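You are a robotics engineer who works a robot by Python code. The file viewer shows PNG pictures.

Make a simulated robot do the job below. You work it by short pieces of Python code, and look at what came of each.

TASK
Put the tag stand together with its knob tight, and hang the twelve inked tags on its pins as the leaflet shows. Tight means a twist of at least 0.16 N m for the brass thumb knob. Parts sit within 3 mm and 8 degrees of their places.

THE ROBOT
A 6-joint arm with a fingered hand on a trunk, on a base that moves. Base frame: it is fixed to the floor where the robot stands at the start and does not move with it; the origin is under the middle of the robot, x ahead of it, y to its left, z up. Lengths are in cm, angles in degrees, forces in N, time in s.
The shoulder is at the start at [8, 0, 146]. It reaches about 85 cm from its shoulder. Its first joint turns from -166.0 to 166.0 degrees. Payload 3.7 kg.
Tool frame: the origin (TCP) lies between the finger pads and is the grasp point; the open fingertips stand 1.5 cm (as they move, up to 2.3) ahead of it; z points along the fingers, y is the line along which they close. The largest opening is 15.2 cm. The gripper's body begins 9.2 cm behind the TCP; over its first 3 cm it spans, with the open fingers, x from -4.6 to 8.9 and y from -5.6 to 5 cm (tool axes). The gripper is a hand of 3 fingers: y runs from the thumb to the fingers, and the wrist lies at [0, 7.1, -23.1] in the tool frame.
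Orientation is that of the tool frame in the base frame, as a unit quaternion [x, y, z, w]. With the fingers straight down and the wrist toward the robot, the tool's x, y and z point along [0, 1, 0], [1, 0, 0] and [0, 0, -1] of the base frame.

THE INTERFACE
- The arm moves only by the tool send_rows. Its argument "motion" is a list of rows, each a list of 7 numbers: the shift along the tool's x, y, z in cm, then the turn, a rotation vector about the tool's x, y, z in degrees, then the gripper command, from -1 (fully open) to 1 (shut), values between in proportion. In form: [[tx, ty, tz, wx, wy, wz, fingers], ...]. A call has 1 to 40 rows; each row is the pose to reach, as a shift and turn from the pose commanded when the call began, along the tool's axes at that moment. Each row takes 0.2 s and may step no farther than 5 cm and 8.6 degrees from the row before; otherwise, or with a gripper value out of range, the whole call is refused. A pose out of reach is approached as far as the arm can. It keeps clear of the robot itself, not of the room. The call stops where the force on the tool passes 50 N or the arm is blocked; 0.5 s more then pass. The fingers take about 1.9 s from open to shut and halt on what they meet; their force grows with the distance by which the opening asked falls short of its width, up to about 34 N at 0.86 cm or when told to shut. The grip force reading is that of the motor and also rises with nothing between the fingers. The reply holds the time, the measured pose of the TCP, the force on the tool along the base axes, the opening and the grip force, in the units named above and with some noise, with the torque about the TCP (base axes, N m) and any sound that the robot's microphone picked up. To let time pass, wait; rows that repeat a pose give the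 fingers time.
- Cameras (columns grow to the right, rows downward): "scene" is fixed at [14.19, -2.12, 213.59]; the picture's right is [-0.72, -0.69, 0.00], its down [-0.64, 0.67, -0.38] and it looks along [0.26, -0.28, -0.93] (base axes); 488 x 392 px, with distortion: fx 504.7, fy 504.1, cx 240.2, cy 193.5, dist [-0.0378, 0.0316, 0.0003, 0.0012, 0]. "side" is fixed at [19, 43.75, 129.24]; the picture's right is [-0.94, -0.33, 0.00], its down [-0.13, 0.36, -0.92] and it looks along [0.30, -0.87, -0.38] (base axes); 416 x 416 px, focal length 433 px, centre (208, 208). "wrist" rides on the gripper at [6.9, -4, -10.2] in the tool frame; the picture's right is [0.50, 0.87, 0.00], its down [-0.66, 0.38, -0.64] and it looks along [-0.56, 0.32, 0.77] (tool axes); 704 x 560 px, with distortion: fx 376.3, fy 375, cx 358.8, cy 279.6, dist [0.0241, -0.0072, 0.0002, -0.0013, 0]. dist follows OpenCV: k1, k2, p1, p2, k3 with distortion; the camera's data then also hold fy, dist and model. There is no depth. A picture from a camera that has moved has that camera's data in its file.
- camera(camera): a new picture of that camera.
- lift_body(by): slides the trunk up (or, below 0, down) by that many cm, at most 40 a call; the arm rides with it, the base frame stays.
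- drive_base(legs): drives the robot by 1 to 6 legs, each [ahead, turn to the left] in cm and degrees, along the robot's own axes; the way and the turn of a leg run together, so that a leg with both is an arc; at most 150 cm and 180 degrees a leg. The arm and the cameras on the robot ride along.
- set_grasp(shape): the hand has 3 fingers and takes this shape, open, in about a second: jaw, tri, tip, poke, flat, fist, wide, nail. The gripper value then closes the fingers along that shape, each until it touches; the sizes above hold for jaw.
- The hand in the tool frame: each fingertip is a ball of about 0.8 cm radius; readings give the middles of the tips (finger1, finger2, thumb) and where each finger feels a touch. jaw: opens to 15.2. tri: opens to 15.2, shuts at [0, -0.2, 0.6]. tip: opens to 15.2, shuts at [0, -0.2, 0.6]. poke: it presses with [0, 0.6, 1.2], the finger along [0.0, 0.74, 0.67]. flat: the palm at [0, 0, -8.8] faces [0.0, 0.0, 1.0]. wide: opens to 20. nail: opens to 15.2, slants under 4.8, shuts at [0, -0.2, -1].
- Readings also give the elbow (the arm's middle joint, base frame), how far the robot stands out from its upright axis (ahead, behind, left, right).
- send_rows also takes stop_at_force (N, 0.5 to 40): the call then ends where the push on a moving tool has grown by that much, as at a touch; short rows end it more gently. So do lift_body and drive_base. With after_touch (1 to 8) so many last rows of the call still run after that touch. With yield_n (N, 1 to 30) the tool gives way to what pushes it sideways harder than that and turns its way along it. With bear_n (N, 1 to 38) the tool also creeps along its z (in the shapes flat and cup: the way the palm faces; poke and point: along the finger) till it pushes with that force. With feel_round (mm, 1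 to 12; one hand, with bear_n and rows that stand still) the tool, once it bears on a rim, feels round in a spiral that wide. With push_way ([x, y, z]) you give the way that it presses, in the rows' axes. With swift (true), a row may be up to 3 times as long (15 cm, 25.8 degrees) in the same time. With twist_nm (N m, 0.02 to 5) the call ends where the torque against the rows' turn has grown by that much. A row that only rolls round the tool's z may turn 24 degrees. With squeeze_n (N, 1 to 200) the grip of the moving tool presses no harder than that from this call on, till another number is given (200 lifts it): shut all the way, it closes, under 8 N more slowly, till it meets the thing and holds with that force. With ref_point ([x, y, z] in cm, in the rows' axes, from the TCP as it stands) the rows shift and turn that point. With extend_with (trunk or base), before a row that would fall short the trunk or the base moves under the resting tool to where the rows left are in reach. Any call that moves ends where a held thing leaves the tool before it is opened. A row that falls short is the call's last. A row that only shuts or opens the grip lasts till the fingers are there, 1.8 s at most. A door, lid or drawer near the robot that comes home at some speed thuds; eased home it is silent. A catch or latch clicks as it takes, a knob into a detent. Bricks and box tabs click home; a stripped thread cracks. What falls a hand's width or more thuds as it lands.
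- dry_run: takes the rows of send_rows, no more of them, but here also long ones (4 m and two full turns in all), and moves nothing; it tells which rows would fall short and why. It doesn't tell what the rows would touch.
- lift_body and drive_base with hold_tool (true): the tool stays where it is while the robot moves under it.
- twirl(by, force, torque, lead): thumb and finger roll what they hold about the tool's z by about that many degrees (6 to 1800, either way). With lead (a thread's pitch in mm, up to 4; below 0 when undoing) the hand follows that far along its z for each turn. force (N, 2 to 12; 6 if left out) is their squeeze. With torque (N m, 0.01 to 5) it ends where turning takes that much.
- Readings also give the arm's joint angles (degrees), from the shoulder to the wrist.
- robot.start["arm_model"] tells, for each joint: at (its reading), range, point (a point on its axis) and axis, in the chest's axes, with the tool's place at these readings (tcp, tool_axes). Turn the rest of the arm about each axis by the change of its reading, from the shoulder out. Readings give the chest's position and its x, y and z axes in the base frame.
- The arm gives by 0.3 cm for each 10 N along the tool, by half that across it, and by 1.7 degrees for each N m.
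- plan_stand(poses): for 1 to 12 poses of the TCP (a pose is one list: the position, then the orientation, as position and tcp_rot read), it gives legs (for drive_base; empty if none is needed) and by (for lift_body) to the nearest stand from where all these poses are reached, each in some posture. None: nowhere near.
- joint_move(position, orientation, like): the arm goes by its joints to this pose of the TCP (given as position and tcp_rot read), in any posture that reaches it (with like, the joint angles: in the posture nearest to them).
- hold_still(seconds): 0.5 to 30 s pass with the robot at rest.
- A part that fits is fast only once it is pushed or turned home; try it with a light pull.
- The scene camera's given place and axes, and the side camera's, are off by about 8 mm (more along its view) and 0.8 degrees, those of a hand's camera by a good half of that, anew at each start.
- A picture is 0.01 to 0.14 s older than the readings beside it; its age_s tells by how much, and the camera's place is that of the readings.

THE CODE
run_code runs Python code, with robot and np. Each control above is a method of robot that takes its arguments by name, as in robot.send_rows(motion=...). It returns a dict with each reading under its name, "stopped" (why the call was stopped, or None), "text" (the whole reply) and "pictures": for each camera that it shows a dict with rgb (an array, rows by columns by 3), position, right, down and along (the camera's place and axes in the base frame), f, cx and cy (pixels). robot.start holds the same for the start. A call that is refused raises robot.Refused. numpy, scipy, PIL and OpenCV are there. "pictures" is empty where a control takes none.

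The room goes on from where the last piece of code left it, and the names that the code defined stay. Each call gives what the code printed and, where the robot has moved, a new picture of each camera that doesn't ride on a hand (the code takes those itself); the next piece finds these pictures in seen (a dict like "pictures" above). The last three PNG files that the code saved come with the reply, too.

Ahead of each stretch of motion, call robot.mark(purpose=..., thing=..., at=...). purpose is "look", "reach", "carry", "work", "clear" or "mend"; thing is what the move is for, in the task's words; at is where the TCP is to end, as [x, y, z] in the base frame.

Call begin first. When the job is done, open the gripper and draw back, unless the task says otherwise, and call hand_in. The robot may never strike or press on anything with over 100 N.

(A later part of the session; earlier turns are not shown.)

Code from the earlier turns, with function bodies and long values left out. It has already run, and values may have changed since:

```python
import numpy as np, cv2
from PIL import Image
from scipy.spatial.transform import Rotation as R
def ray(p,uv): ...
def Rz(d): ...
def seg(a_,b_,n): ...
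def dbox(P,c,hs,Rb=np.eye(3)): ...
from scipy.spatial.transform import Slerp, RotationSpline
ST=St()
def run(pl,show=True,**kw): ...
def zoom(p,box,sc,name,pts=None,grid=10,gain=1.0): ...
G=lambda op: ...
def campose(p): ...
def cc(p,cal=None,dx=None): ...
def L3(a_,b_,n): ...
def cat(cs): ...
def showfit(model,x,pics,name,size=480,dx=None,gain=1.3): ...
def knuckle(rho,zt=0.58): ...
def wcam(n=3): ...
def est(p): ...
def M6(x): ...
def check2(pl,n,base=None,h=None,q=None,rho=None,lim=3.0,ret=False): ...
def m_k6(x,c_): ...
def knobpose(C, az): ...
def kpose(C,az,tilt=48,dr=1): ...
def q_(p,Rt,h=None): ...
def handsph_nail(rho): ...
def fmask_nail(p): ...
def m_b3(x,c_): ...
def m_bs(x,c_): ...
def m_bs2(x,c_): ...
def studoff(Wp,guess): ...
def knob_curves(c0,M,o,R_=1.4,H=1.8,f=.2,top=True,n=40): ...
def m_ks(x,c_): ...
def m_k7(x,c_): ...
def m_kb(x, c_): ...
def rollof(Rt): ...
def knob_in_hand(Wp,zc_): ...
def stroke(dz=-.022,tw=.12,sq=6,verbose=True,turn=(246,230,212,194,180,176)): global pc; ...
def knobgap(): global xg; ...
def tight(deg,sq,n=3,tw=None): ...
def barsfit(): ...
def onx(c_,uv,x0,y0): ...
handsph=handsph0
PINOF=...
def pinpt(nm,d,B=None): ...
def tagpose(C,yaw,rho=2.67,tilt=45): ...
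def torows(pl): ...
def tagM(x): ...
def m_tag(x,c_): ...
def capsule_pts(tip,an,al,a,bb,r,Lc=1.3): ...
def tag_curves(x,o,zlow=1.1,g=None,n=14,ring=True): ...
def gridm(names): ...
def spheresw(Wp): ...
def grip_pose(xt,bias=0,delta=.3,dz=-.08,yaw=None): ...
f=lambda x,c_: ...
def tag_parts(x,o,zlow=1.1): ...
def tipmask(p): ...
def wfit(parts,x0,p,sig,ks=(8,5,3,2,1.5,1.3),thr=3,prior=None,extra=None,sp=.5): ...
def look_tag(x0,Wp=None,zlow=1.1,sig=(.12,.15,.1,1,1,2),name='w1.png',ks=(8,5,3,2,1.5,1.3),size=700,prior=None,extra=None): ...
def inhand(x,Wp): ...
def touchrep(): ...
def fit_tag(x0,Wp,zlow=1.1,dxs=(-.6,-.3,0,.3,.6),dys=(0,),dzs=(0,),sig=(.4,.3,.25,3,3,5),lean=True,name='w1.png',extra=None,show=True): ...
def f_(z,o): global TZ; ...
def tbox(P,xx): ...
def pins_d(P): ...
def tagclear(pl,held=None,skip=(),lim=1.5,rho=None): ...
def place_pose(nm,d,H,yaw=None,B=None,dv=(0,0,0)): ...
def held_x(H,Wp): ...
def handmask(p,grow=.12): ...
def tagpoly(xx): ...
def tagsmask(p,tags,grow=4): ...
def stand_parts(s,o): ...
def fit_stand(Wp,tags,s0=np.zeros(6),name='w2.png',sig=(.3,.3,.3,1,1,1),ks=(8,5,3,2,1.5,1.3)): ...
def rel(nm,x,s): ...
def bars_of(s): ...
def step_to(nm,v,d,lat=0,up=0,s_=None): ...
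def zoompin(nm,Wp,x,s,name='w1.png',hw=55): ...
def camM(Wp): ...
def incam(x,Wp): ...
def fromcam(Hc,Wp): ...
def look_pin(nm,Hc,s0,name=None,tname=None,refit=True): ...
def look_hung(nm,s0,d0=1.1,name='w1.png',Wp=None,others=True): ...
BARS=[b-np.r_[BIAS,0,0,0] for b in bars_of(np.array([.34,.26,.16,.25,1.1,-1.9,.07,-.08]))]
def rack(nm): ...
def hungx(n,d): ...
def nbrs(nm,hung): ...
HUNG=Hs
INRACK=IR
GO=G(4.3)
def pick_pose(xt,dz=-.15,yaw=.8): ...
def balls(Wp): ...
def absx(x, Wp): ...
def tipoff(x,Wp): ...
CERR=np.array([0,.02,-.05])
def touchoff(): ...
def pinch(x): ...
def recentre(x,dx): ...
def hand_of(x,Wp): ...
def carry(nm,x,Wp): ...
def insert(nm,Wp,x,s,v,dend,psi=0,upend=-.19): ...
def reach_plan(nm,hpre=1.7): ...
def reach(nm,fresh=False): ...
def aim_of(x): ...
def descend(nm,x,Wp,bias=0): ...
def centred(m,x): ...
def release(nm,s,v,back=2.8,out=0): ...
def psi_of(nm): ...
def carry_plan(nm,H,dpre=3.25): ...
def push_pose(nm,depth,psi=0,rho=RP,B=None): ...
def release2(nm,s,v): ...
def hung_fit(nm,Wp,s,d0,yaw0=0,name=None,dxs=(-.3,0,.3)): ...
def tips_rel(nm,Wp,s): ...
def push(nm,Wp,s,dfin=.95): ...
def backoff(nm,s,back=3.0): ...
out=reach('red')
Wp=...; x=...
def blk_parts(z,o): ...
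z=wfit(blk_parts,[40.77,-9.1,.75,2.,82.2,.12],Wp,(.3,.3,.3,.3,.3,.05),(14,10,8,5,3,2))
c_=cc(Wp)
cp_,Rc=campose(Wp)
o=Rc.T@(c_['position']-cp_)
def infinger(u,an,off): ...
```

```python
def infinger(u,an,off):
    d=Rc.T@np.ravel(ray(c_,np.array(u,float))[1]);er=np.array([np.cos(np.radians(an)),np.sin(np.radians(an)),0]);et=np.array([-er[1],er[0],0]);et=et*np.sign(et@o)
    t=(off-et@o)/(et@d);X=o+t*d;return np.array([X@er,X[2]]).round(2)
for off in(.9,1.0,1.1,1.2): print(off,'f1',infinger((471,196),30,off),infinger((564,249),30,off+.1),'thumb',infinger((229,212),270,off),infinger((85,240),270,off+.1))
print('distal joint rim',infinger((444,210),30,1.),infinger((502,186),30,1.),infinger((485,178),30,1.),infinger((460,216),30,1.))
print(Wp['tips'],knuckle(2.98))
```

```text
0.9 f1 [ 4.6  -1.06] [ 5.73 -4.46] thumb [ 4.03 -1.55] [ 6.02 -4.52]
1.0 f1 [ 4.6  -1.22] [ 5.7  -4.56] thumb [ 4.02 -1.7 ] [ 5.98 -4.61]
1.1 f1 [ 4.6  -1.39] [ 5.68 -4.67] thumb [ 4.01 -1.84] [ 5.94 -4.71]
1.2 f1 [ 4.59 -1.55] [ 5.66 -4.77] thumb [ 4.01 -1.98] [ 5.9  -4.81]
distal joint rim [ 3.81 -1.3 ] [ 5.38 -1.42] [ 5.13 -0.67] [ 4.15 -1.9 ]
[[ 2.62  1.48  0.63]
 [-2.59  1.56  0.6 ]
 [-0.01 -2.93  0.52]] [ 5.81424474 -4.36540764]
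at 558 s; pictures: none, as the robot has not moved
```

```python
TPICK=40;TPLACE=44
def pick_pose(xt,dz=-.13,yaw=.8): return tagpose(np.array(xt[:3])+[np.tan(np.radians(xt[5]))*dz,0,dz],yaw,rho=2.69,tilt=TPICK)
def place_pose(nm,d,H,yaw=None,B=None,dv=(0,0,0)):
    yaw=(BARS[PINOF[nm][0]] if B is None else B)[3] if yaw is None else yaw
    Rt=tagpose([0,0,0],yaw,tilt=TPLACE)[1];return pinpt(nm,d,B)+np.array(dv)-Rt@H[0],Rt
def tipoff(x,Wp):
    Rc=campose(Wp)[1];k=Rc@[-.433,-.25,0];b=balls(Wp)[1:]-x[:3];rho=np.hypot(*Wp['tips'][1:,:2].T).mean();m=tagM(x).T@(b.mean(0)-k*(rho-2.69))
    print('pinch centre rel. hole when closed',m.round(2),'rho %.2f'%rho,'each',(b@tagM(x)).round(2).tolist());return m
def descend(nm,x,Wp,bias=0):
    Pg,Rg=pick_pose(absx(x,Wp));err=est(Wp)[0]-ST.cp;Pg=Pg+[aim_of(x),bias,0]-(.7*CERR+.3*err)
    c=np.array([-1.165,-.672,.6]);C0=ST.cp+ST.cR@c;d=Pg+Rg@c-C0;sl=Slerp([0,1],R.from_matrix([ST.cR,Rg]));pl=[]
    for a,b in((.12,.6),(.38,1),(.68,1),(.9,1),(1,1)):
        Rt=sl(b).as_matrix();pl.append((C0+d*[b,b,a]-Rt@c,Rt,GO))
    r=run(pl,show=False,stop_at_force=4);print('  stopped',r['stopped'],'err',(ST.p-ST.cp).round(2),'F',r['contact_force'],r.get('touch'))
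    Wp=wcam(3);x1=fit_tag(x,Wp,zlow=1.3,dxs=(-.25,0,.25),sig=(.2,.2,.15,1,1,2))
    if abs(x1[5])<1.4 and abs(x[5])<1.4: x1=fit_tag(np.r_[x1[:3],.8,x1[4],0],Wp,zlow=1.3,dxs=(0,),sig=(.2,.2,.15,.4,.6,.4),name=None)
    return Wp,x1,tipoff(x1,Wp)
Wp,x,m=descend('red',x,Wp);ok=False
if centred(m,x) and not ST.r['stopped']: Wp,x,ok=pinch(x)
if ok:
    out=carry('red',x,Wp)
    if out: Wp,x,s,v=out
```

```text
stopped None err [-0.11 -0.02  0.02] F [-0.4, 0.5, -0.1] [[4.48, 2.63, -0.29], None, None]
tag [46.88, -9.09, 85.82, 1.24, 0.16, -0.87] [0.08, 0.05, 0.03, 0.75, 0.64, 0.97] (88, 93, 0.12)
tag [46.92, -9.07, 85.81, 0.9, -0.03, -0.01] [0.07, 0.04, 0.03, 0.37, 0.37, 0.36] (88, 93, 0.12)
pinch centre rel. hole when closed [-0.19  0.06 -0.11] rho 2.98 each [[-0.05, 2.65, -0.05], [-0.1, -2.53, 0.02]]
touch-tip (world) [(1, [0.15, -0.77, -0.07]), (2, [0.04, 0.72, -0.02])] rho [2.67 2.65 2.73] F 2.2
tag [46.9, -9.12, 85.8, 1.89, -0.32, -0.4] [0.08, 0.05, 0.03, 0.93, 0.64, 0.97] (82, 93, 0.1)
pinch centre rel. hole when closed [-0.15  0.03 -0.1 ] rho 2.69 each [[-0.16, 2.36, -0.1], [-0.14, -2.3, -0.09]]
  grip ok True
17 rows; qmin [-42.   6.   0.  86. -64. -88. -88.] qmax [-15.  22.   0. 113. -57. -72. -75.] end [-15.  10.   0. 105. -57. -72. -87.] 
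   {'tags': (-2.9, 29, 0), 'bars': (-0.1, 48, 16)}
{'hand-rblue': (0.43, 32, 0), 'tag-pins': (0.55, 17, 14)}
  stopped None err [ 0.2  -0.14 -0.03]
touch-tip (world) [(1, [-0.02, -0.71, -0.09]), (2, [0.2, 0.71, -0.05])] rho [2.58 2.65 2.73] F 2.0
tag [46.97, -32.41, 89.71, -11.64, 0.37, -4.34] [0.08, 0.03, 0.02, 0.63, 0.44, 0.53] (87, 103, 0.09)
  moved in hand [-0.02 -0.03  0.    0.29  0.62  0.08]
stand [-0.06, 0.09, 0.01, 0.17, 0.02, -0.0, -0.03, 0.0] [0.05, 0.02, 0.02, 0.32, 0.5, 0.5, 0.02, 0.05] (66, 573, 0.2)
red d 3.05  lateral -0.10  up -0.04  yaw -9.6
at 565 s; pictures: scene, side, w2.png, w1.png
```

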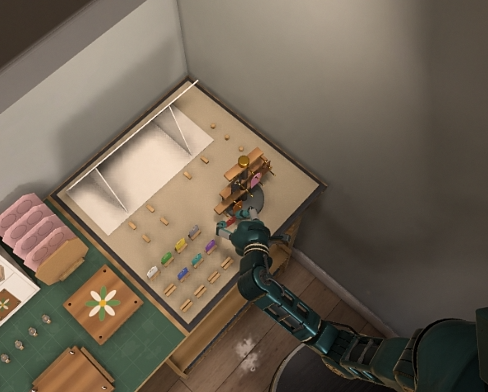

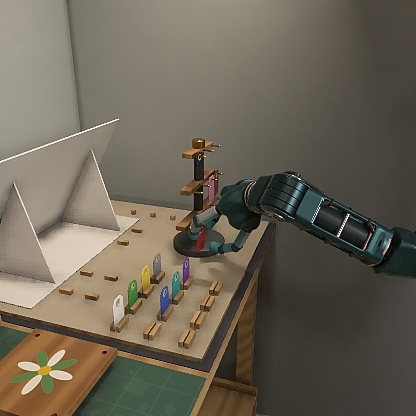

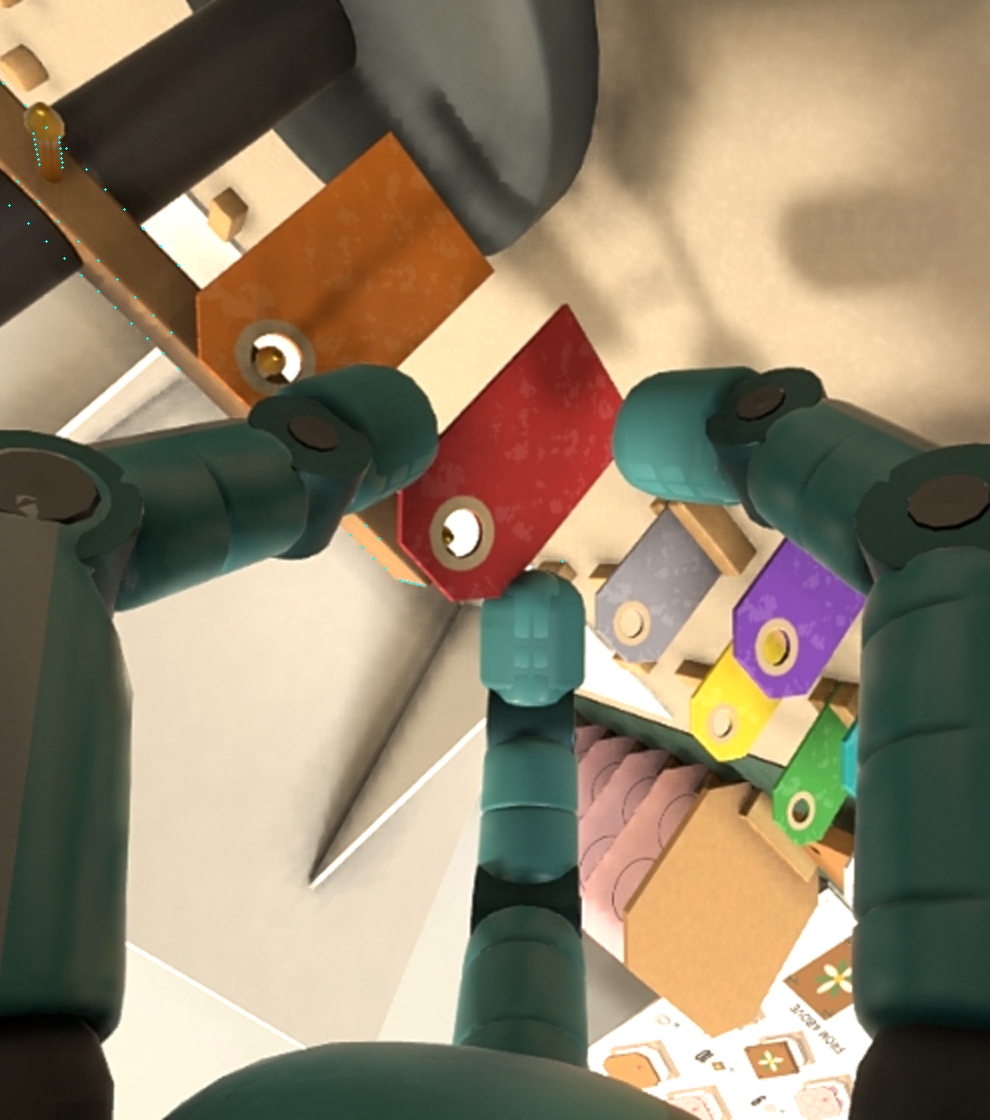

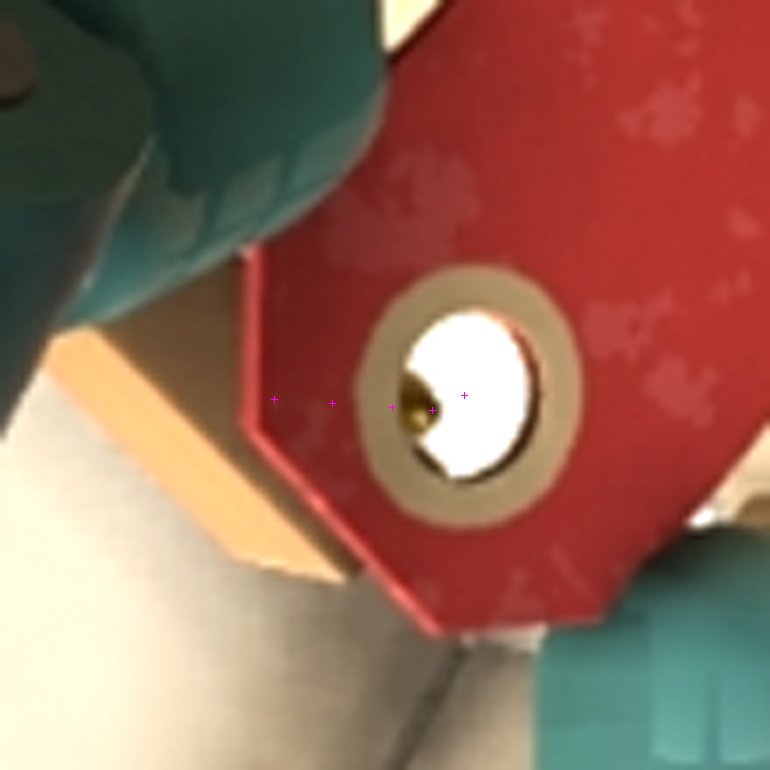

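```python
TPICK=37
Wp,x,s,v=insert('red',Wp,x,s,v,1.66)
def seated(v): return 1.35<-v[0]<1.83 and abs(v[1])<.22 and -.36<v[2]<.15
if seated(v):
    zoompin('red',Wp,x,s,'w2.png');Wp,s=release2('red',s,v);x,v=hung_fit('red',Wp,s,1.6,-10,name='w0.png')
```

```text
stopped None err [-0.05  0.12  0.03] F [-1.1, -0.3, 0.1]
touch-tip (world) [(1, [-0.1, -0.81, -0.11]), (2, [0.28, 0.64, -0.11])] rho [2.58 2.69 2.73] F 1.6
  tag moved in hand [0.02, 0.01, -0.02, -0.53, 0.01, -0.21] (87, 103, 0.11)
stand [-0.09, -0.04, 0.02, 0.28, 0.03, 0.0, -0.04, -0.0] [0.05, 0.02, 0.02, 0.32, 0.5, 0.5, 0.02, 0.05] (60, 573, 0.19)
red d 1.68  lateral 0.06  up -0.25  yaw -10.3
  stopped None None err [ 0.18  0.05 -0.03] [1.96 1.84 1.95]
stand [-0.06, 0.02, 0.07, 0.28, 0.01, 0.0, -0.03, -0.0] [0.11, 0.12, 0.02, 0.5, 0.48, 0.5, 0.04, 0.05] (15, 573, 0.02)
  tips rel. pin root (depth, lateral, up) [[3.13, 1.62, -0.31], [3.04, -1.69, -0.3]]
tag [48.43, -32.42, 89.52, -12.09, -0.61, -0.81] [0.07, 0.04, 0.02, 0.76, 0.55, 0.54] (62, 103, 0.12)
red d 1.57  lateral 0.02  up -0.29  yaw -10.1
at 569 s; pictures: scene, side, w2.png, w1.png, w0.png
```

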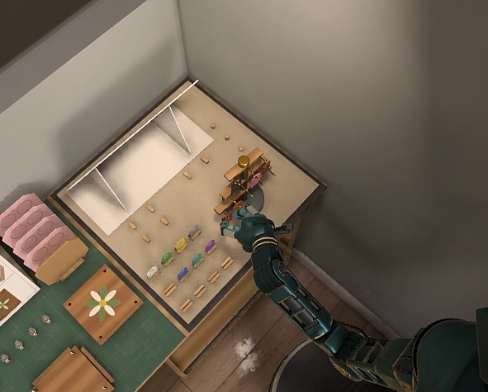

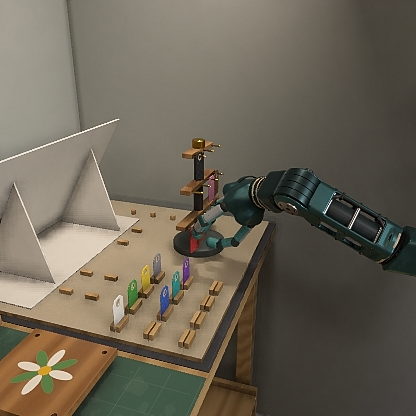

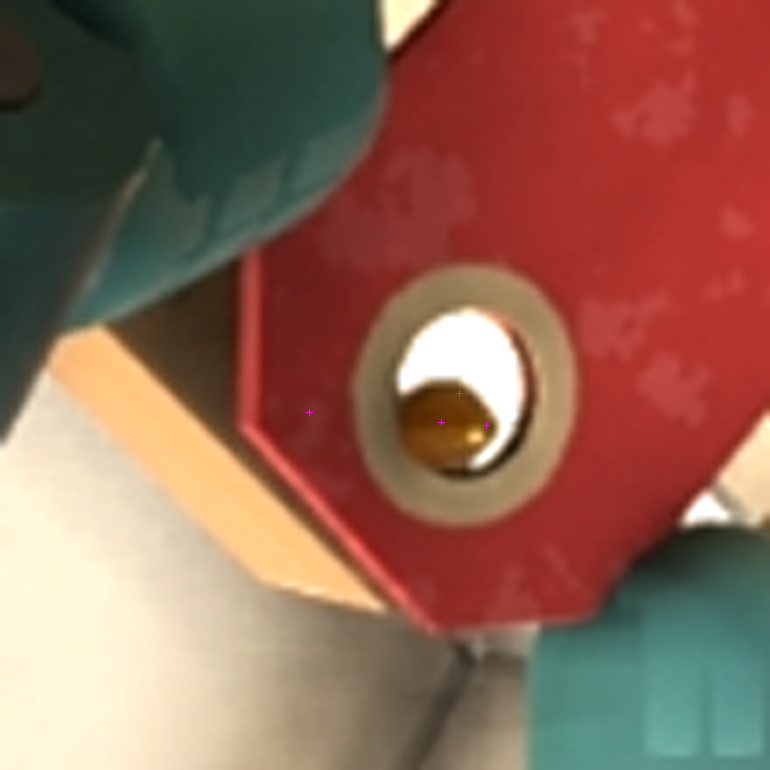

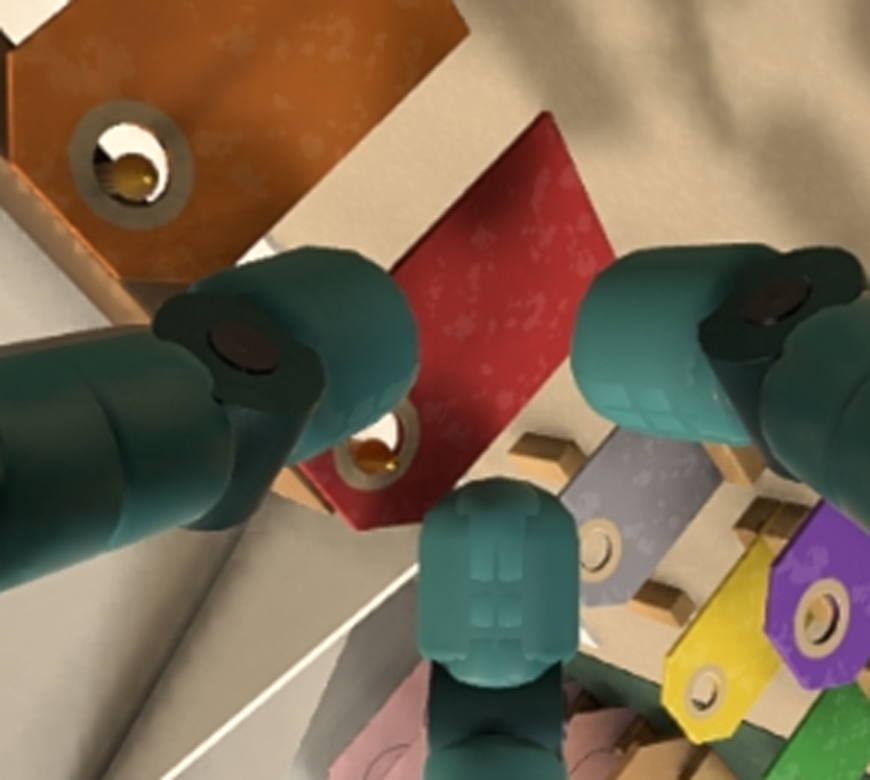

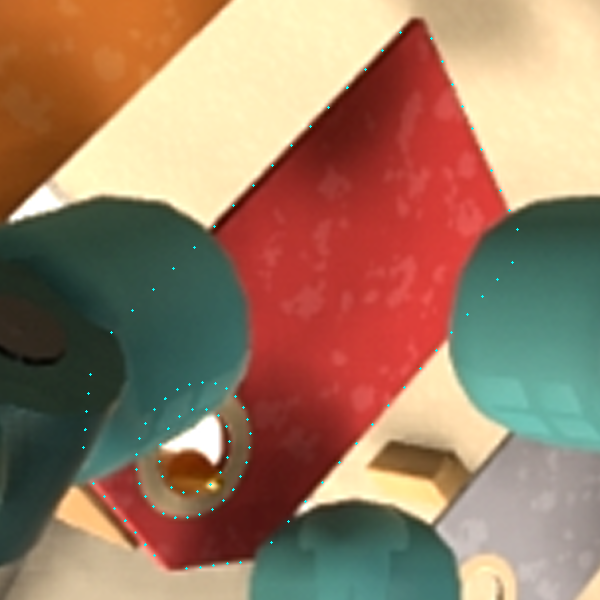

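```python
Wp,x,s,v=push('red',Wp,s,dfin=1.2)
t=tips_rel('red',Wp,s)
if t[:,0].mean()<2.25: Wp,x,s,v=backoff('red',s)
```

```text
tips rel. pin root (depth, lateral, up) [[3.13, 1.62, -0.31], [3.04, -1.69, -0.3]]
  stopped None None err [-0.08  0.   -0.05] [1.63 1.7  1.58]
stand [-0.15, -0.13, 0.07, 0.29, 0.05, 0.0, -0.04, -0.0] [0.05, 0.02, 0.01, 0.26, 0.47, 0.5, 0.03, 0.05] (56, 573, 0.14)
  tips rel. pin root (depth, lateral, up) [[2.03, 1.54, -0.25], [2.04, -1.22, -0.27]]
tag [48.93, -32.59, 89.53, -0.19, -0.72, -3.66] [0.08, 0.04, 0.02, 1.04, 0.57, 0.64] (43, 103, 0.09)
red d 0.98  lateral 0.02  up -0.28  yaw 1.8
  swing -0.7 pitch -3.7
  tips rel. pin root (depth, lateral, up) [[2.03, 1.54, -0.25], [2.04, -1.22, -0.27]]
stand [-0.02, -0.43, -0.05, 0.38, 0.03, 0.0, -0.03, -0.0] [0.09, 0.02, 0.02, 0.41, 0.5, 0.5, 0.03, 0.05] (46, 573, 0.1)
tag [48.51, -32.76, 89.54, 2.11, 2.21, -4.71] [0.09, 0.04, 0.02, 1.11, 0.38, 0.67] (60, 103, 0.12)
red d 1.52  lateral 0.14  up -0.15  yaw 4.0
tag [48.88, -37.36, 89.43, -3.48, 0.76, 1.47] [0.14, 0.02, 0.03, 1.4, 0.41, 1.07] (39, 103, 0.16)
orange d 1.00  lateral -0.05  up -0.26  yaw -1.6
at 571 s; pictures: scene, side, w0.png, w1.png
```

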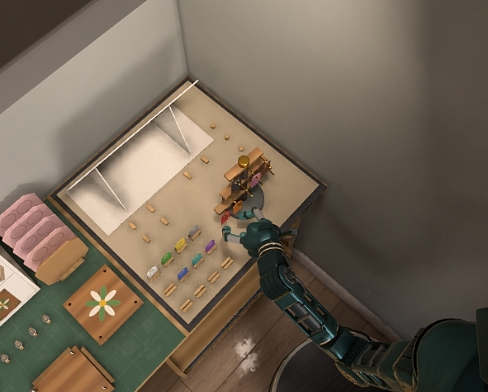

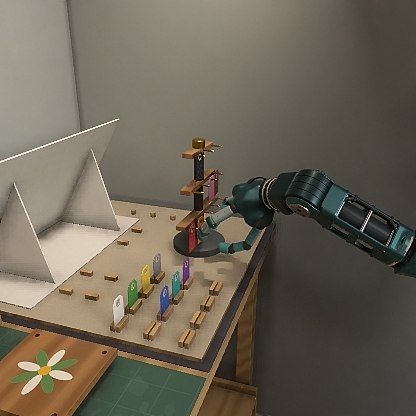

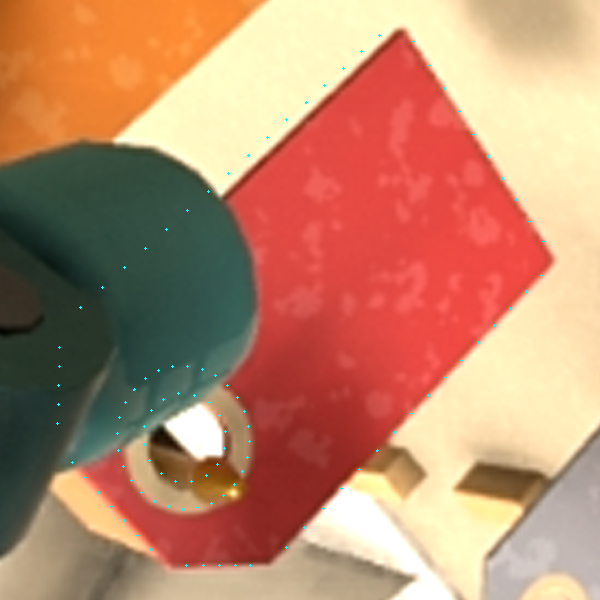

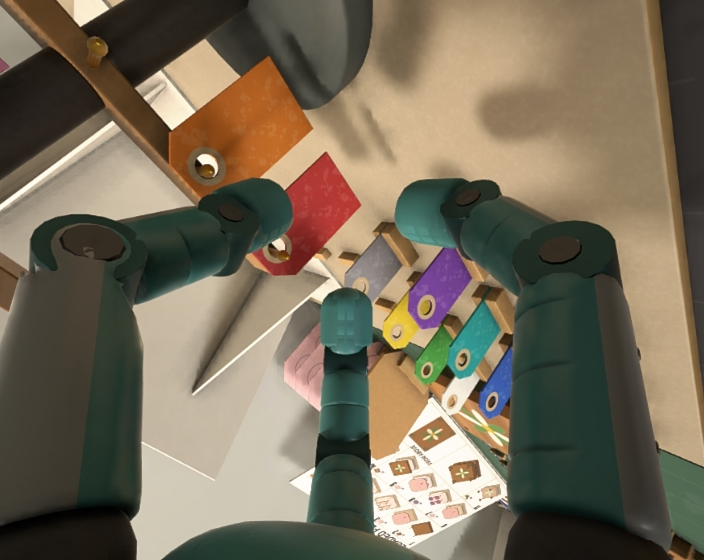

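```python
S0=np.array([-.04,.02,-.02,.25,0,0,-.02,.02]);SGS=(.1,.1,.08,.3,.3,.3,.03,.03)
s=fit_stand(Wp,[HUNG['orange'],hungx('red',1.)],S0,sig=SGS,name=None,ks=(4,3,2,1.5,1.3))
x,v=hung_fit('red',Wp,s,1.,0,name='w2.png');HUNG['red']=absx(x,Wp);xo,vo=hung_fit('orange',Wp,s,1.1,0)
if abs(v[0]+1)<.25 and abs(v[1])<.1:
    out=reach('purple')
    if out:
        Wp,x=out
        if abs(x[5])<1.5: x=fit_tag(INRACK['purple'],Wp,zlow=1.3,dxs=(0,),sig=(.2,.2,.15,.4,.3,.4),name=None)
        print(x-INRACK['purple'])
```

```text
stand [-0.02, 0.05, -0.05, 0.24, 0.01, 0.01, -0.03, 0.02] [0.06, 0.02, 0.01, 0.28, 0.3, 0.3, 0.02, 0.03] (54, 573, 0.24)
tag [49.13, -32.43, 89.4, -0.45, 0.45, -0.6] [0.09, 0.04, 0.02, 0.99, 0.37, 0.67] (75, 103, 0.09)
red d 0.92  lateral -0.00  up -0.29  yaw 1.6
tag [48.72, -36.83, 89.43, -4.37, 0.3, -1.05] [0.09, 0.01, 0.03, 1.0, 0.21, 0.63] (75, 103, 0.07)
orange d 1.17  lateral -0.01  up -0.27  yaw -2.4
8 rows; qmin [ -20.    4.    0.  104.  -48.  -77. -106.] qmax [-10.  15.   0. 116. -46. -62. -97.] end [-20.  11.   0. 104. -48. -70. -97.] 
   {'tags': (-2.5, 29, 7)}
{'hand-rpurple': (0.26, 32, 7), 'hand-rteal': (0.34, 23, 7)}
  stopped None err [ 0.06  0.02 -0.13]
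tag [47.31, -24.61, 85.83, 0.89, -0.41, 0.37] [0.07, 0.05, 0.04, 0.69, 0.51, 0.79] (93, 93, 0.07)
pinch centre rel. hole when closed [-0.28  0.02  1.34] rho 2.97 each [[-0.2, 2.6, 1.43], [-0.13, -2.57, 1.43]]
tag [47.27, -24.64, 85.85, 0.79, -0.1, -0.1] [0.06, 0.04, 0.04, 0.36, 0.25, 0.34] (91, 93, 0.08)
[ 0.08201917 -0.02565247 -0.05065126 -0.01418293 -0.10171033 -0.10168238]
at 573 s; pictures: scene, side, w2.png, w1.png
```

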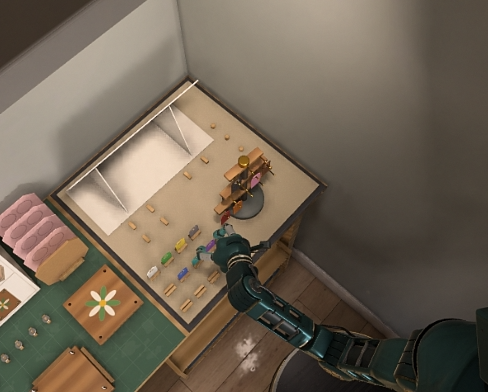

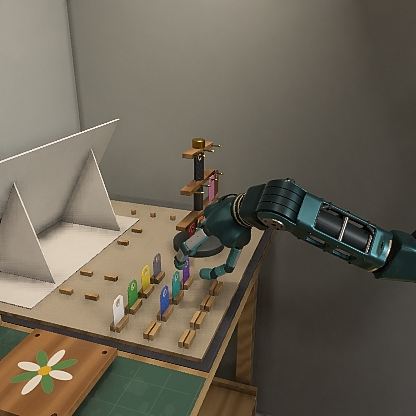

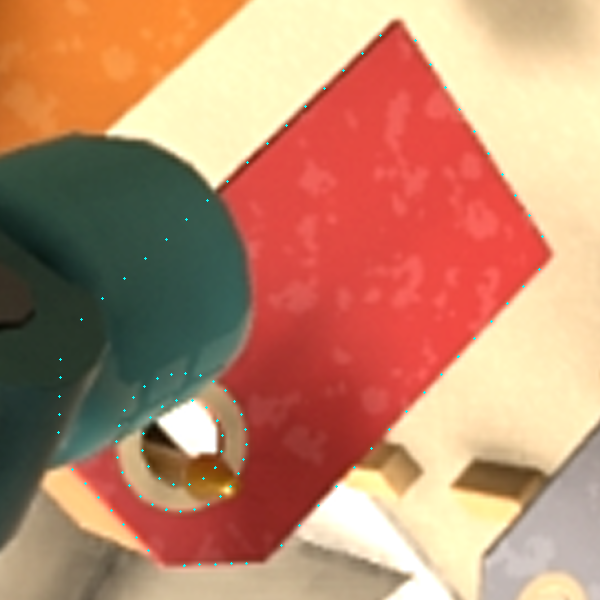

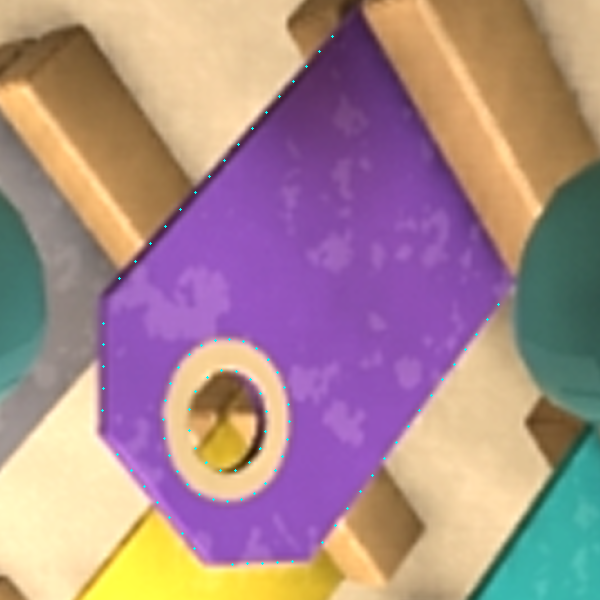

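```python
def fit_s(Wp,tags,s0=None,name=None):
    return fit_stand(Wp,tags,S0 if s0 is None else s0,sig=SGS,name=name,ks=(5,3,2,1.5,1.3))
_fit_stand=fit_stand
def fit_stand(Wp,tags,s0=None,name='w2.png',sig=None,ks=None):
    return _fit_stand(Wp,tags,S0,name=name,sig=(.12,.12,.1,.3,.4,.4,.03,.03),ks=(6,4,3,2,1.5,1.3))
def grab(nm,x,Wp):
    Pg,Rg=pick_pose(x);check2([(Pg,Rg,GO)],3,lim=1.5);w=tagclear([(Pg,Rg,GO)],skip=[n for n in INRACK],lim=1.5)
    if min(v[0] for v in w.values())<.3: print('too close');return None
    Wp,x,m=descend(nm,x,Wp);ok=False
    if centred(m,x) and not ST.r['stopped']: Wp,x,ok=pinch(x)
    return Wp,x,m,ok
Wp,x,m,ok=grab('purple',x,Wp)
if ok:
    out=carry('purple',x,Wp)
    if out: Wp,x,s,v=out
```

```text
1 rows; qmin [-20.  11.   0. 101. -49. -67. -94.] qmax [-20.  11.   0. 101. -49. -67. -94.] end [-20.  11.   0. 101. -49. -67. -94.] 
   {'table': (1.2, 30, 0), 'tags': (-2.5, 29, 0)}
{}
  stopped None err [ 0.09  0.01 -0.14] F [0.5, -0.6, 0.8] None
tag [47.18, -24.61, 85.97, 0.97, 0.21, -0.83] [0.08, 0.05, 0.04, 0.74, 0.65, 0.95] (87, 93, 0.08)
tag [47.22, -24.59, 85.96, 0.81, -0.06, -0.06] [0.07, 0.04, 0.03, 0.37, 0.37, 0.36] (87, 93, 0.08)
pinch centre rel. hole when closed [ 0.01 -0.06 -0.25] rho 2.97 each [[0.08, 2.52, -0.18], [0.16, -2.65, -0.16]]
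at 575 s; pictures: scene, side, w1.png
```

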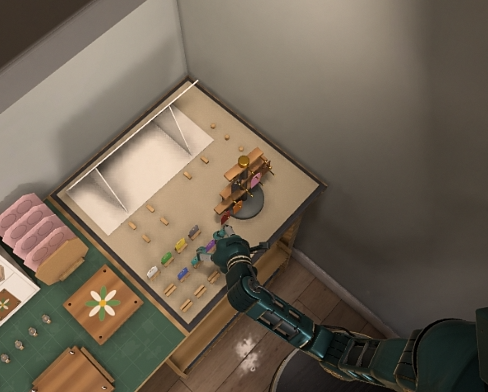

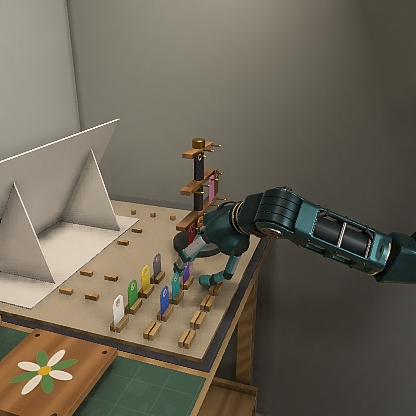

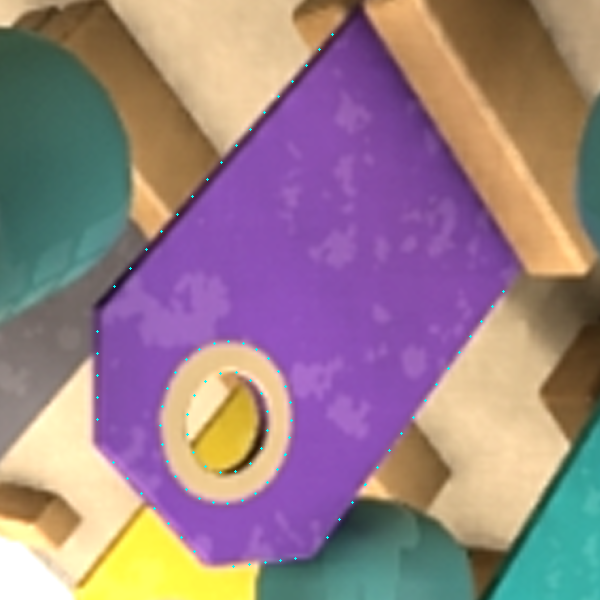

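```python
def pinch(x,dx=0):
    p1=ST.cp+Rz(.8)@[dx,0,0];ops=((4.15,) if dx else ())+(3.98,3.82,3.66,3.5,3.35,3.2)
    r=run([(p1,ST.cR,G(o)) for o in ops],show=False,squeeze_n=2);touchrep()
    Wp=wcam(3);x=fit_tag(x,Wp,zlow=1.3,dxs=(-.25,0,.25),sig=(.2,.2,.15,1.5,1,2));m=tipoff(x,Wp)
    t=touchoff();rho=np.hypot(*Wp['tips'][1:,:2].T).mean()
    ok=t is not None and abs(t[:,0].mean())<.22 and rho>2.55 and -.3<m[0]<.22;print('  grip ok',ok)
    return Wp,x,ok
def grab(nm,x,Wp):
    Pg,Rg=pick_pose(x);check2([(Pg,Rg,GO)],3,lim=1.5);w=tagclear([(Pg,Rg,GO)],skip=[n for n in INRACK],lim=1.5)
    if min(v[0] for v in w.values())<.3: print('too close');return None
    Wp,x,m=descend(nm,x,Wp);ok=False
    if not ST.r['stopped'] and -.45<m[2]<.1:
        if centred(m,x): Wp,x,ok=pinch(x)
        elif abs(m[0]-aim_of(x))<.25: Wp,x,ok=pinch(x,(aim_of(x)-m[0])*.8)
    return Wp,x,m,ok
Wp,x,ok=pinch(x,-.09)
if ok:
    out=carry('purple',x,Wp)
    if out: Wp,x,s,v=out
```

```text
touch-tip (world) [(1, [0.0, -0.69, -0.0]), (2, [-0.11, 0.71, 0.1])] rho [2.61 2.56 2.66] F 2.1
tag [46.96, -24.73, 85.85, 1.11, -0.09, -3.42] [0.08, 0.05, 0.04, 0.87, 0.66, 0.94] (80, 93, 0.08)
pinch centre rel. hole when closed [ 0.11 -0.   -0.24] rho 2.61 each [[0.05, 2.27, -0.27], [0.11, -2.27, -0.27]]
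  grip ok True
14 rows; qmin [ -20.    9.    0.  102.  -49.  -80. -108.] qmax [ -3.  14.   0. 125. -43. -68. -95.] end [  -3.   14.    0.  117.  -44.  -73. -107.] 
   {'tags': (-2.5, 29, 0), 'bars': (-0.9, 39, 13)}
{'hand-rteal': (0.5, 23, 0), 'hand-pins': (0.48, 22, 11), 'tag-pins': (0.57, 17, 11)}
  stopped None err [-0.07 -0.03 -0.06]
touch-tip (world) [(1, [-0.09, -0.71, 0.07]), (2, [0.04, 0.64, 0.05])] rho [2.61 2.56 2.66] F 1.9
tag [46.43, -39.09, 96.98, -10.84, 1.0, -10.78] [0.08, 0.03, 0.03, 0.58, 0.46, 0.45] (85, 103, 0.1)
  moved in hand [-0.09 -0.03  0.01  0.7   0.75 -0.48]
stand [-0.05, 0.01, 0.04, 0.11, 0.16, 0.04, -0.01, 0.0] [0.03, 0.01, 0.01, 0.15, 0.29, 0.4, 0.01, 0.02] (129, 573, 0.12)
purple d 3.34  lateral -0.01  up -0.02  yaw -10.3
at 580 s; pictures: scene, side, w2.png, w1.png
```

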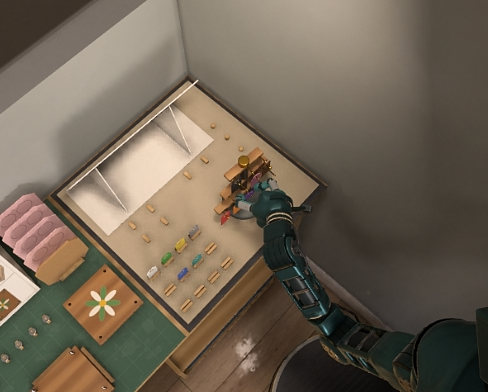

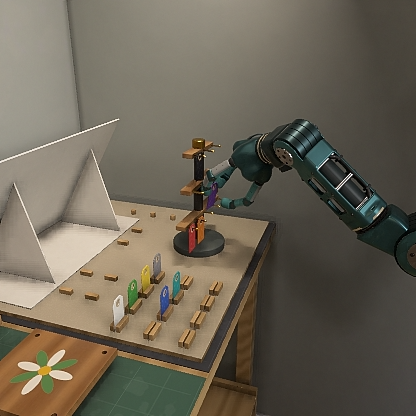

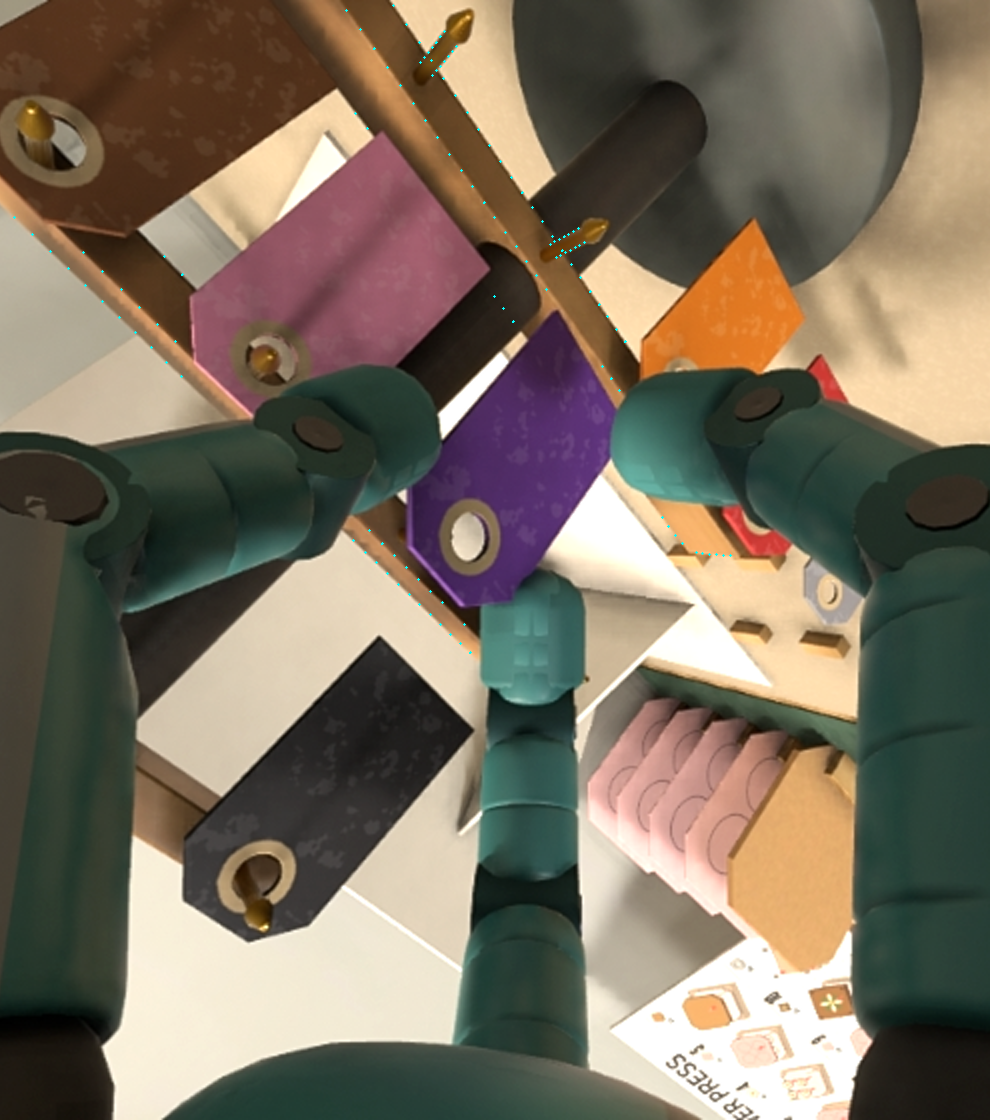

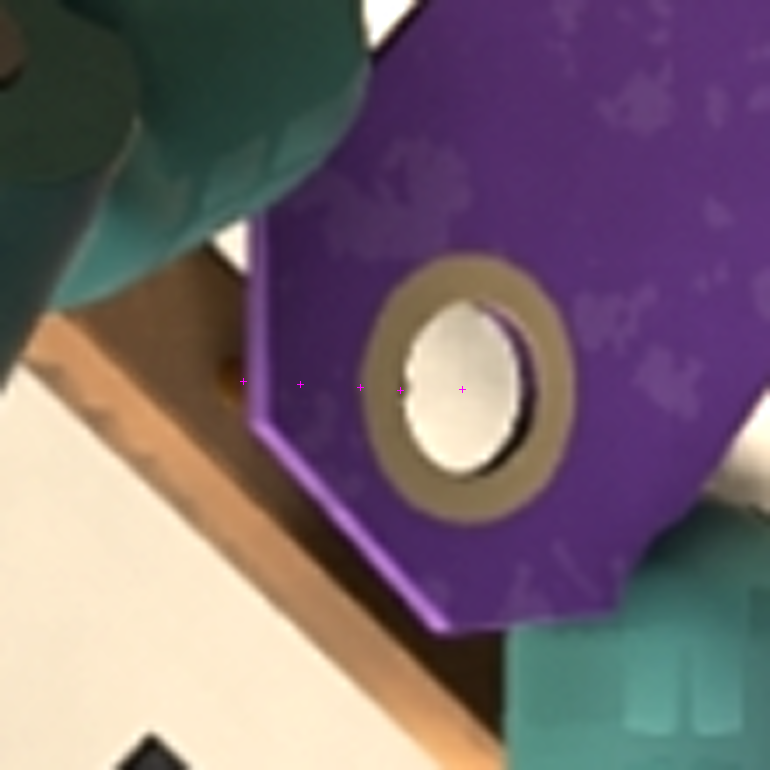

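```python
def fingers(rho):
    P=[];Rr=[]
    for an in (30,150,270):
        d=np.array([np.cos(np.radians(an)),np.sin(np.radians(an)),0]);f=lambda a,b:d*a+[0,0,b]
        kn=knuckle(rho);P+=list(seg(f(rho+.283,.46),f(rho+1.55,-1.3),6))+list(seg(f(rho+1.55,-1.3),f(*kn),7))[1:]+list(seg(f(*kn),f(3.6,-9.2),5))[1:]
        Rr+=[1.02]*5+[1.0]+[1.02]*5+[1.15]*5
    return np.array(P),np.array(Rr)
def bars_d(P): return np.minimum.reduce([dbox(P,b[:3]-[0,0,.5],np.array([1.1,1.2+2.2*(4-k),.5]),M6(b)) for k,b in enumerate(BARS)])
def fclear(p,Rt,rho,skip=()):
    F,Rr=fingers(rho);P=p+F@Rt.T;o={'bar':(bars_d(P)-Rr).min(),'pins':(pins_d(P)-Rr).min()}
    for n,xx in HUNG.items():
        if n not in skip: o[n]=(tbox(P,xx)-Rr).min()
    return {k:round(float(v),2) for k,v in o.items() if v<.6}
for n in ('pink','brown','black'):
    xx,vv=hung_fit(n,Wp,s,-(M6(BARS[PINOF[n][0]]).T@(HUNG[n][:3]-pinpt(n,0)))[0],0);HUNG[n]=np.r_[pinpt(n,-vv[0])+[0,0,-.28],xx[3],0,0]
H=hand_of(x,Wp);print('tips rel hole',((balls(Wp)[1:]-x[:3])@Rz(x[3])).round(2))
for tilt in(44,47):
  for psi in(-11,-13,-15):
    for d in (1.72,):
        Rt=tagpose([0,0,0],BARS[1][3]+psi,tilt=tilt)[1];p=pinpt('purple',d)+[0,0,-.19]-Rt@H[0]
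        print(tilt,psi,d,fclear(p,Rt,2.62),fclear(p-[.08,0,0],Rt,2.88))
```

```text
tag [48.41, -43.47, 96.8, -1.66, -1.6, -1.62] [0.07, 0.01, 0.02, 1.09, 0.17, 0.56] (62, 103, 0.09)
pink d 1.32  lateral 0.02  up -0.21  yaw -1.1
tag [48.89, -48.0, 96.74, 1.92, 1.31, -0.33] [0.07, 0.02, 0.02, 0.8, 0.44, 0.68] (85, 103, 0.11)
brown d 0.80  lateral -0.10  up -0.26  yaw 2.5
tag [49.14, -36.79, 103.98, -4.23, 2.0, -0.14] [0.03, 0.02, 0.01, 1.13, 0.48, 0.8] (71, 103, 0.06)
black d 0.99  lateral -0.02  up -0.24  yaw 0.6
tips rel hole [[ 0.21  2.31 -0.25]
 [ 0.21 -2.23 -0.26]]
44 -11 1.72 {'bar': -0.01, 'pins': 0.14, 'pink': -0.32, 'black': 0.08} {'bar': -0.07, 'pins': 0.04, 'pink': -0.38, 'black': -0.0}
44 -13 1.72 {'bar': -0.1, 'pins': 0.15, 'pink': -0.24, 'black': -0.02} {'bar': -0.16, 'pins': 0.05, 'pink': -0.29, 'black': -0.12}
44 -15 1.72 {'bar': -0.19, 'pins': 0.17, 'pink': -0.16, 'black': -0.16} {'bar': -0.25, 'pins': 0.07, 'pink': -0.2, 'black': -0.22}
47 -11 1.72 {'bar': -0.01, 'pins': 0.12, 'pink': -0.32, 'black': 0.17} {'bar': -0.06, 'pins': 0.02, 'pink': -0.38, 'black': 0.09}
47 -13 1.72 {'bar': -0.1, 'pins': 0.13, 'pink': -0.24, 'black': 0.06} {'bar': -0.16, 'pins': 0.04, 'pink': -0.29, 'black': -0.03}
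47 -15 1.72 {'bar': -0.19, 'pins': 0.15, 'pink': -0.16, 'black': -0.04} {'bar': -0.25, 'pins': 0.05, 'pink': -0.19, 'black': -0.14}
at 580 s; pictures: none, as the robot has not moved
```

```python
HUNG['pink']=np.r_[pinpt('pink',1.15)+[0,0,-.28],0,0,0]
Wp,x,s,v=insert('purple',Wp,x,s,v,1.72,upend=-.15);Image.fromarray(Wp['rgb']).save('w0.png')
```

```text
stopped None err [ 0.09 -0.01  0.07] F [-0.4, -0.9, -1.1]
touch-tip (world) [(1, [0.06, -0.49, 0.12]), (2, [0.09, 0.62, 0.04])] rho [2.61 2.56 2.66] F 2.0
  tag moved in hand [-0.0, -0.0, -0.0, 0.19, -0.21, 0.17] (83, 103, 0.09)
stand [-0.05, 0.06, 0.03, 0.15, 0.14, 0.02, -0.03, 0.01] [0.03, 0.01, 0.01, 0.19, 0.23, 0.4, 0.02, 0.02] (108, 573, 0.17)
purple d 1.69  lateral -0.05  up -0.10  yaw -10.0
at 581 s; pictures: scene, side, w1.png, w0.png
```

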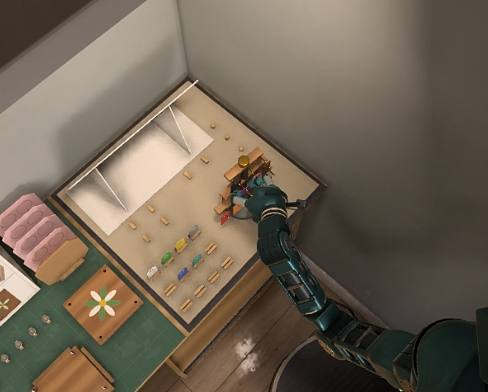

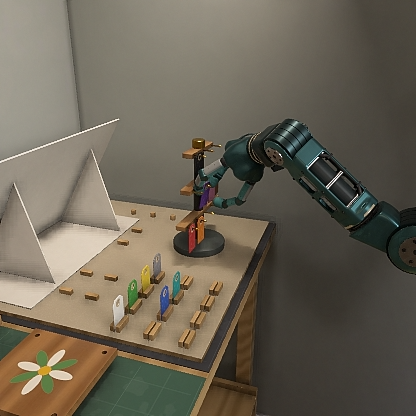

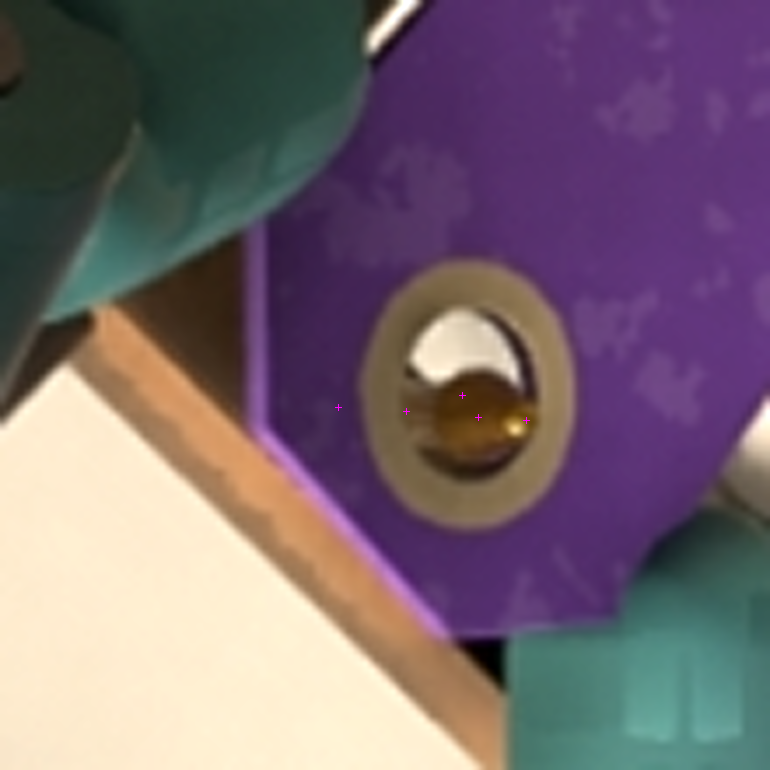

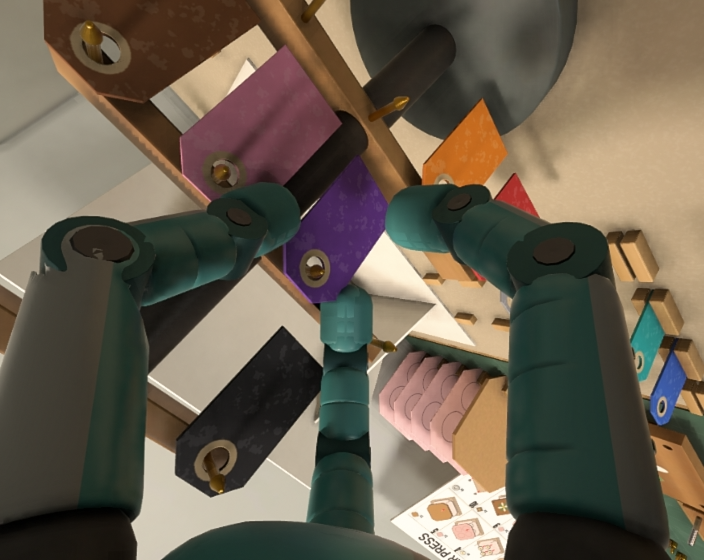

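```python
def dof(n): return -(M6(BARS[PINOF[n][0]]).T@(HUNG[n][:3]-pinpt(n,0)))[0]
Wp,s=release2('purple',s,v);x,v=hung_fit('purple',Wp,s,1.6,-10,name='w0.png')
for n in('pink','black'): hung_fit(n,Wp,s,dof(n),0)
```

```text
stopped None None err [ 0.12 -0.07 -0.05] [1.81 1.81 1.79]
stand [-0.0, -0.06, 0.09, 0.11, 0.06, 0.02, -0.03, 0.01] [0.03, 0.01, 0.01, 0.19, 0.27, 0.4, 0.02, 0.02] (113, 573, 0.13)
  tips rel. pin root (depth, lateral, up) [[3.23, 1.52, -0.28], [3.21, -1.58, -0.28]]
tag [48.34, -39.19, 96.75, -10.95, 1.75, 0.96] [0.08, 0.04, 0.02, 0.92, 0.61, 0.65] (42, 103, 0.09)
purple d 1.48  lateral -0.03  up -0.30  yaw -10.3
tag [48.67, -43.51, 96.78, -9.79, -2.37, -0.88] [0.08, 0.01, 0.02, 0.7, 0.27, 0.56] (94, 103, 0.13)
pink d 1.11  lateral 0.06  up -0.27  yaw -9.2
tag [49.13, -36.84, 104.03, -5.14, 2.1, -0.16] [0.04, 0.03, 0.01, 1.17, 0.61, 0.79] (52, 103, 0.06)
black d 1.05  lateral -0.00  up -0.26  yaw -0.3
at 583 s; pictures: scene, side, w1.png, w0.png
```

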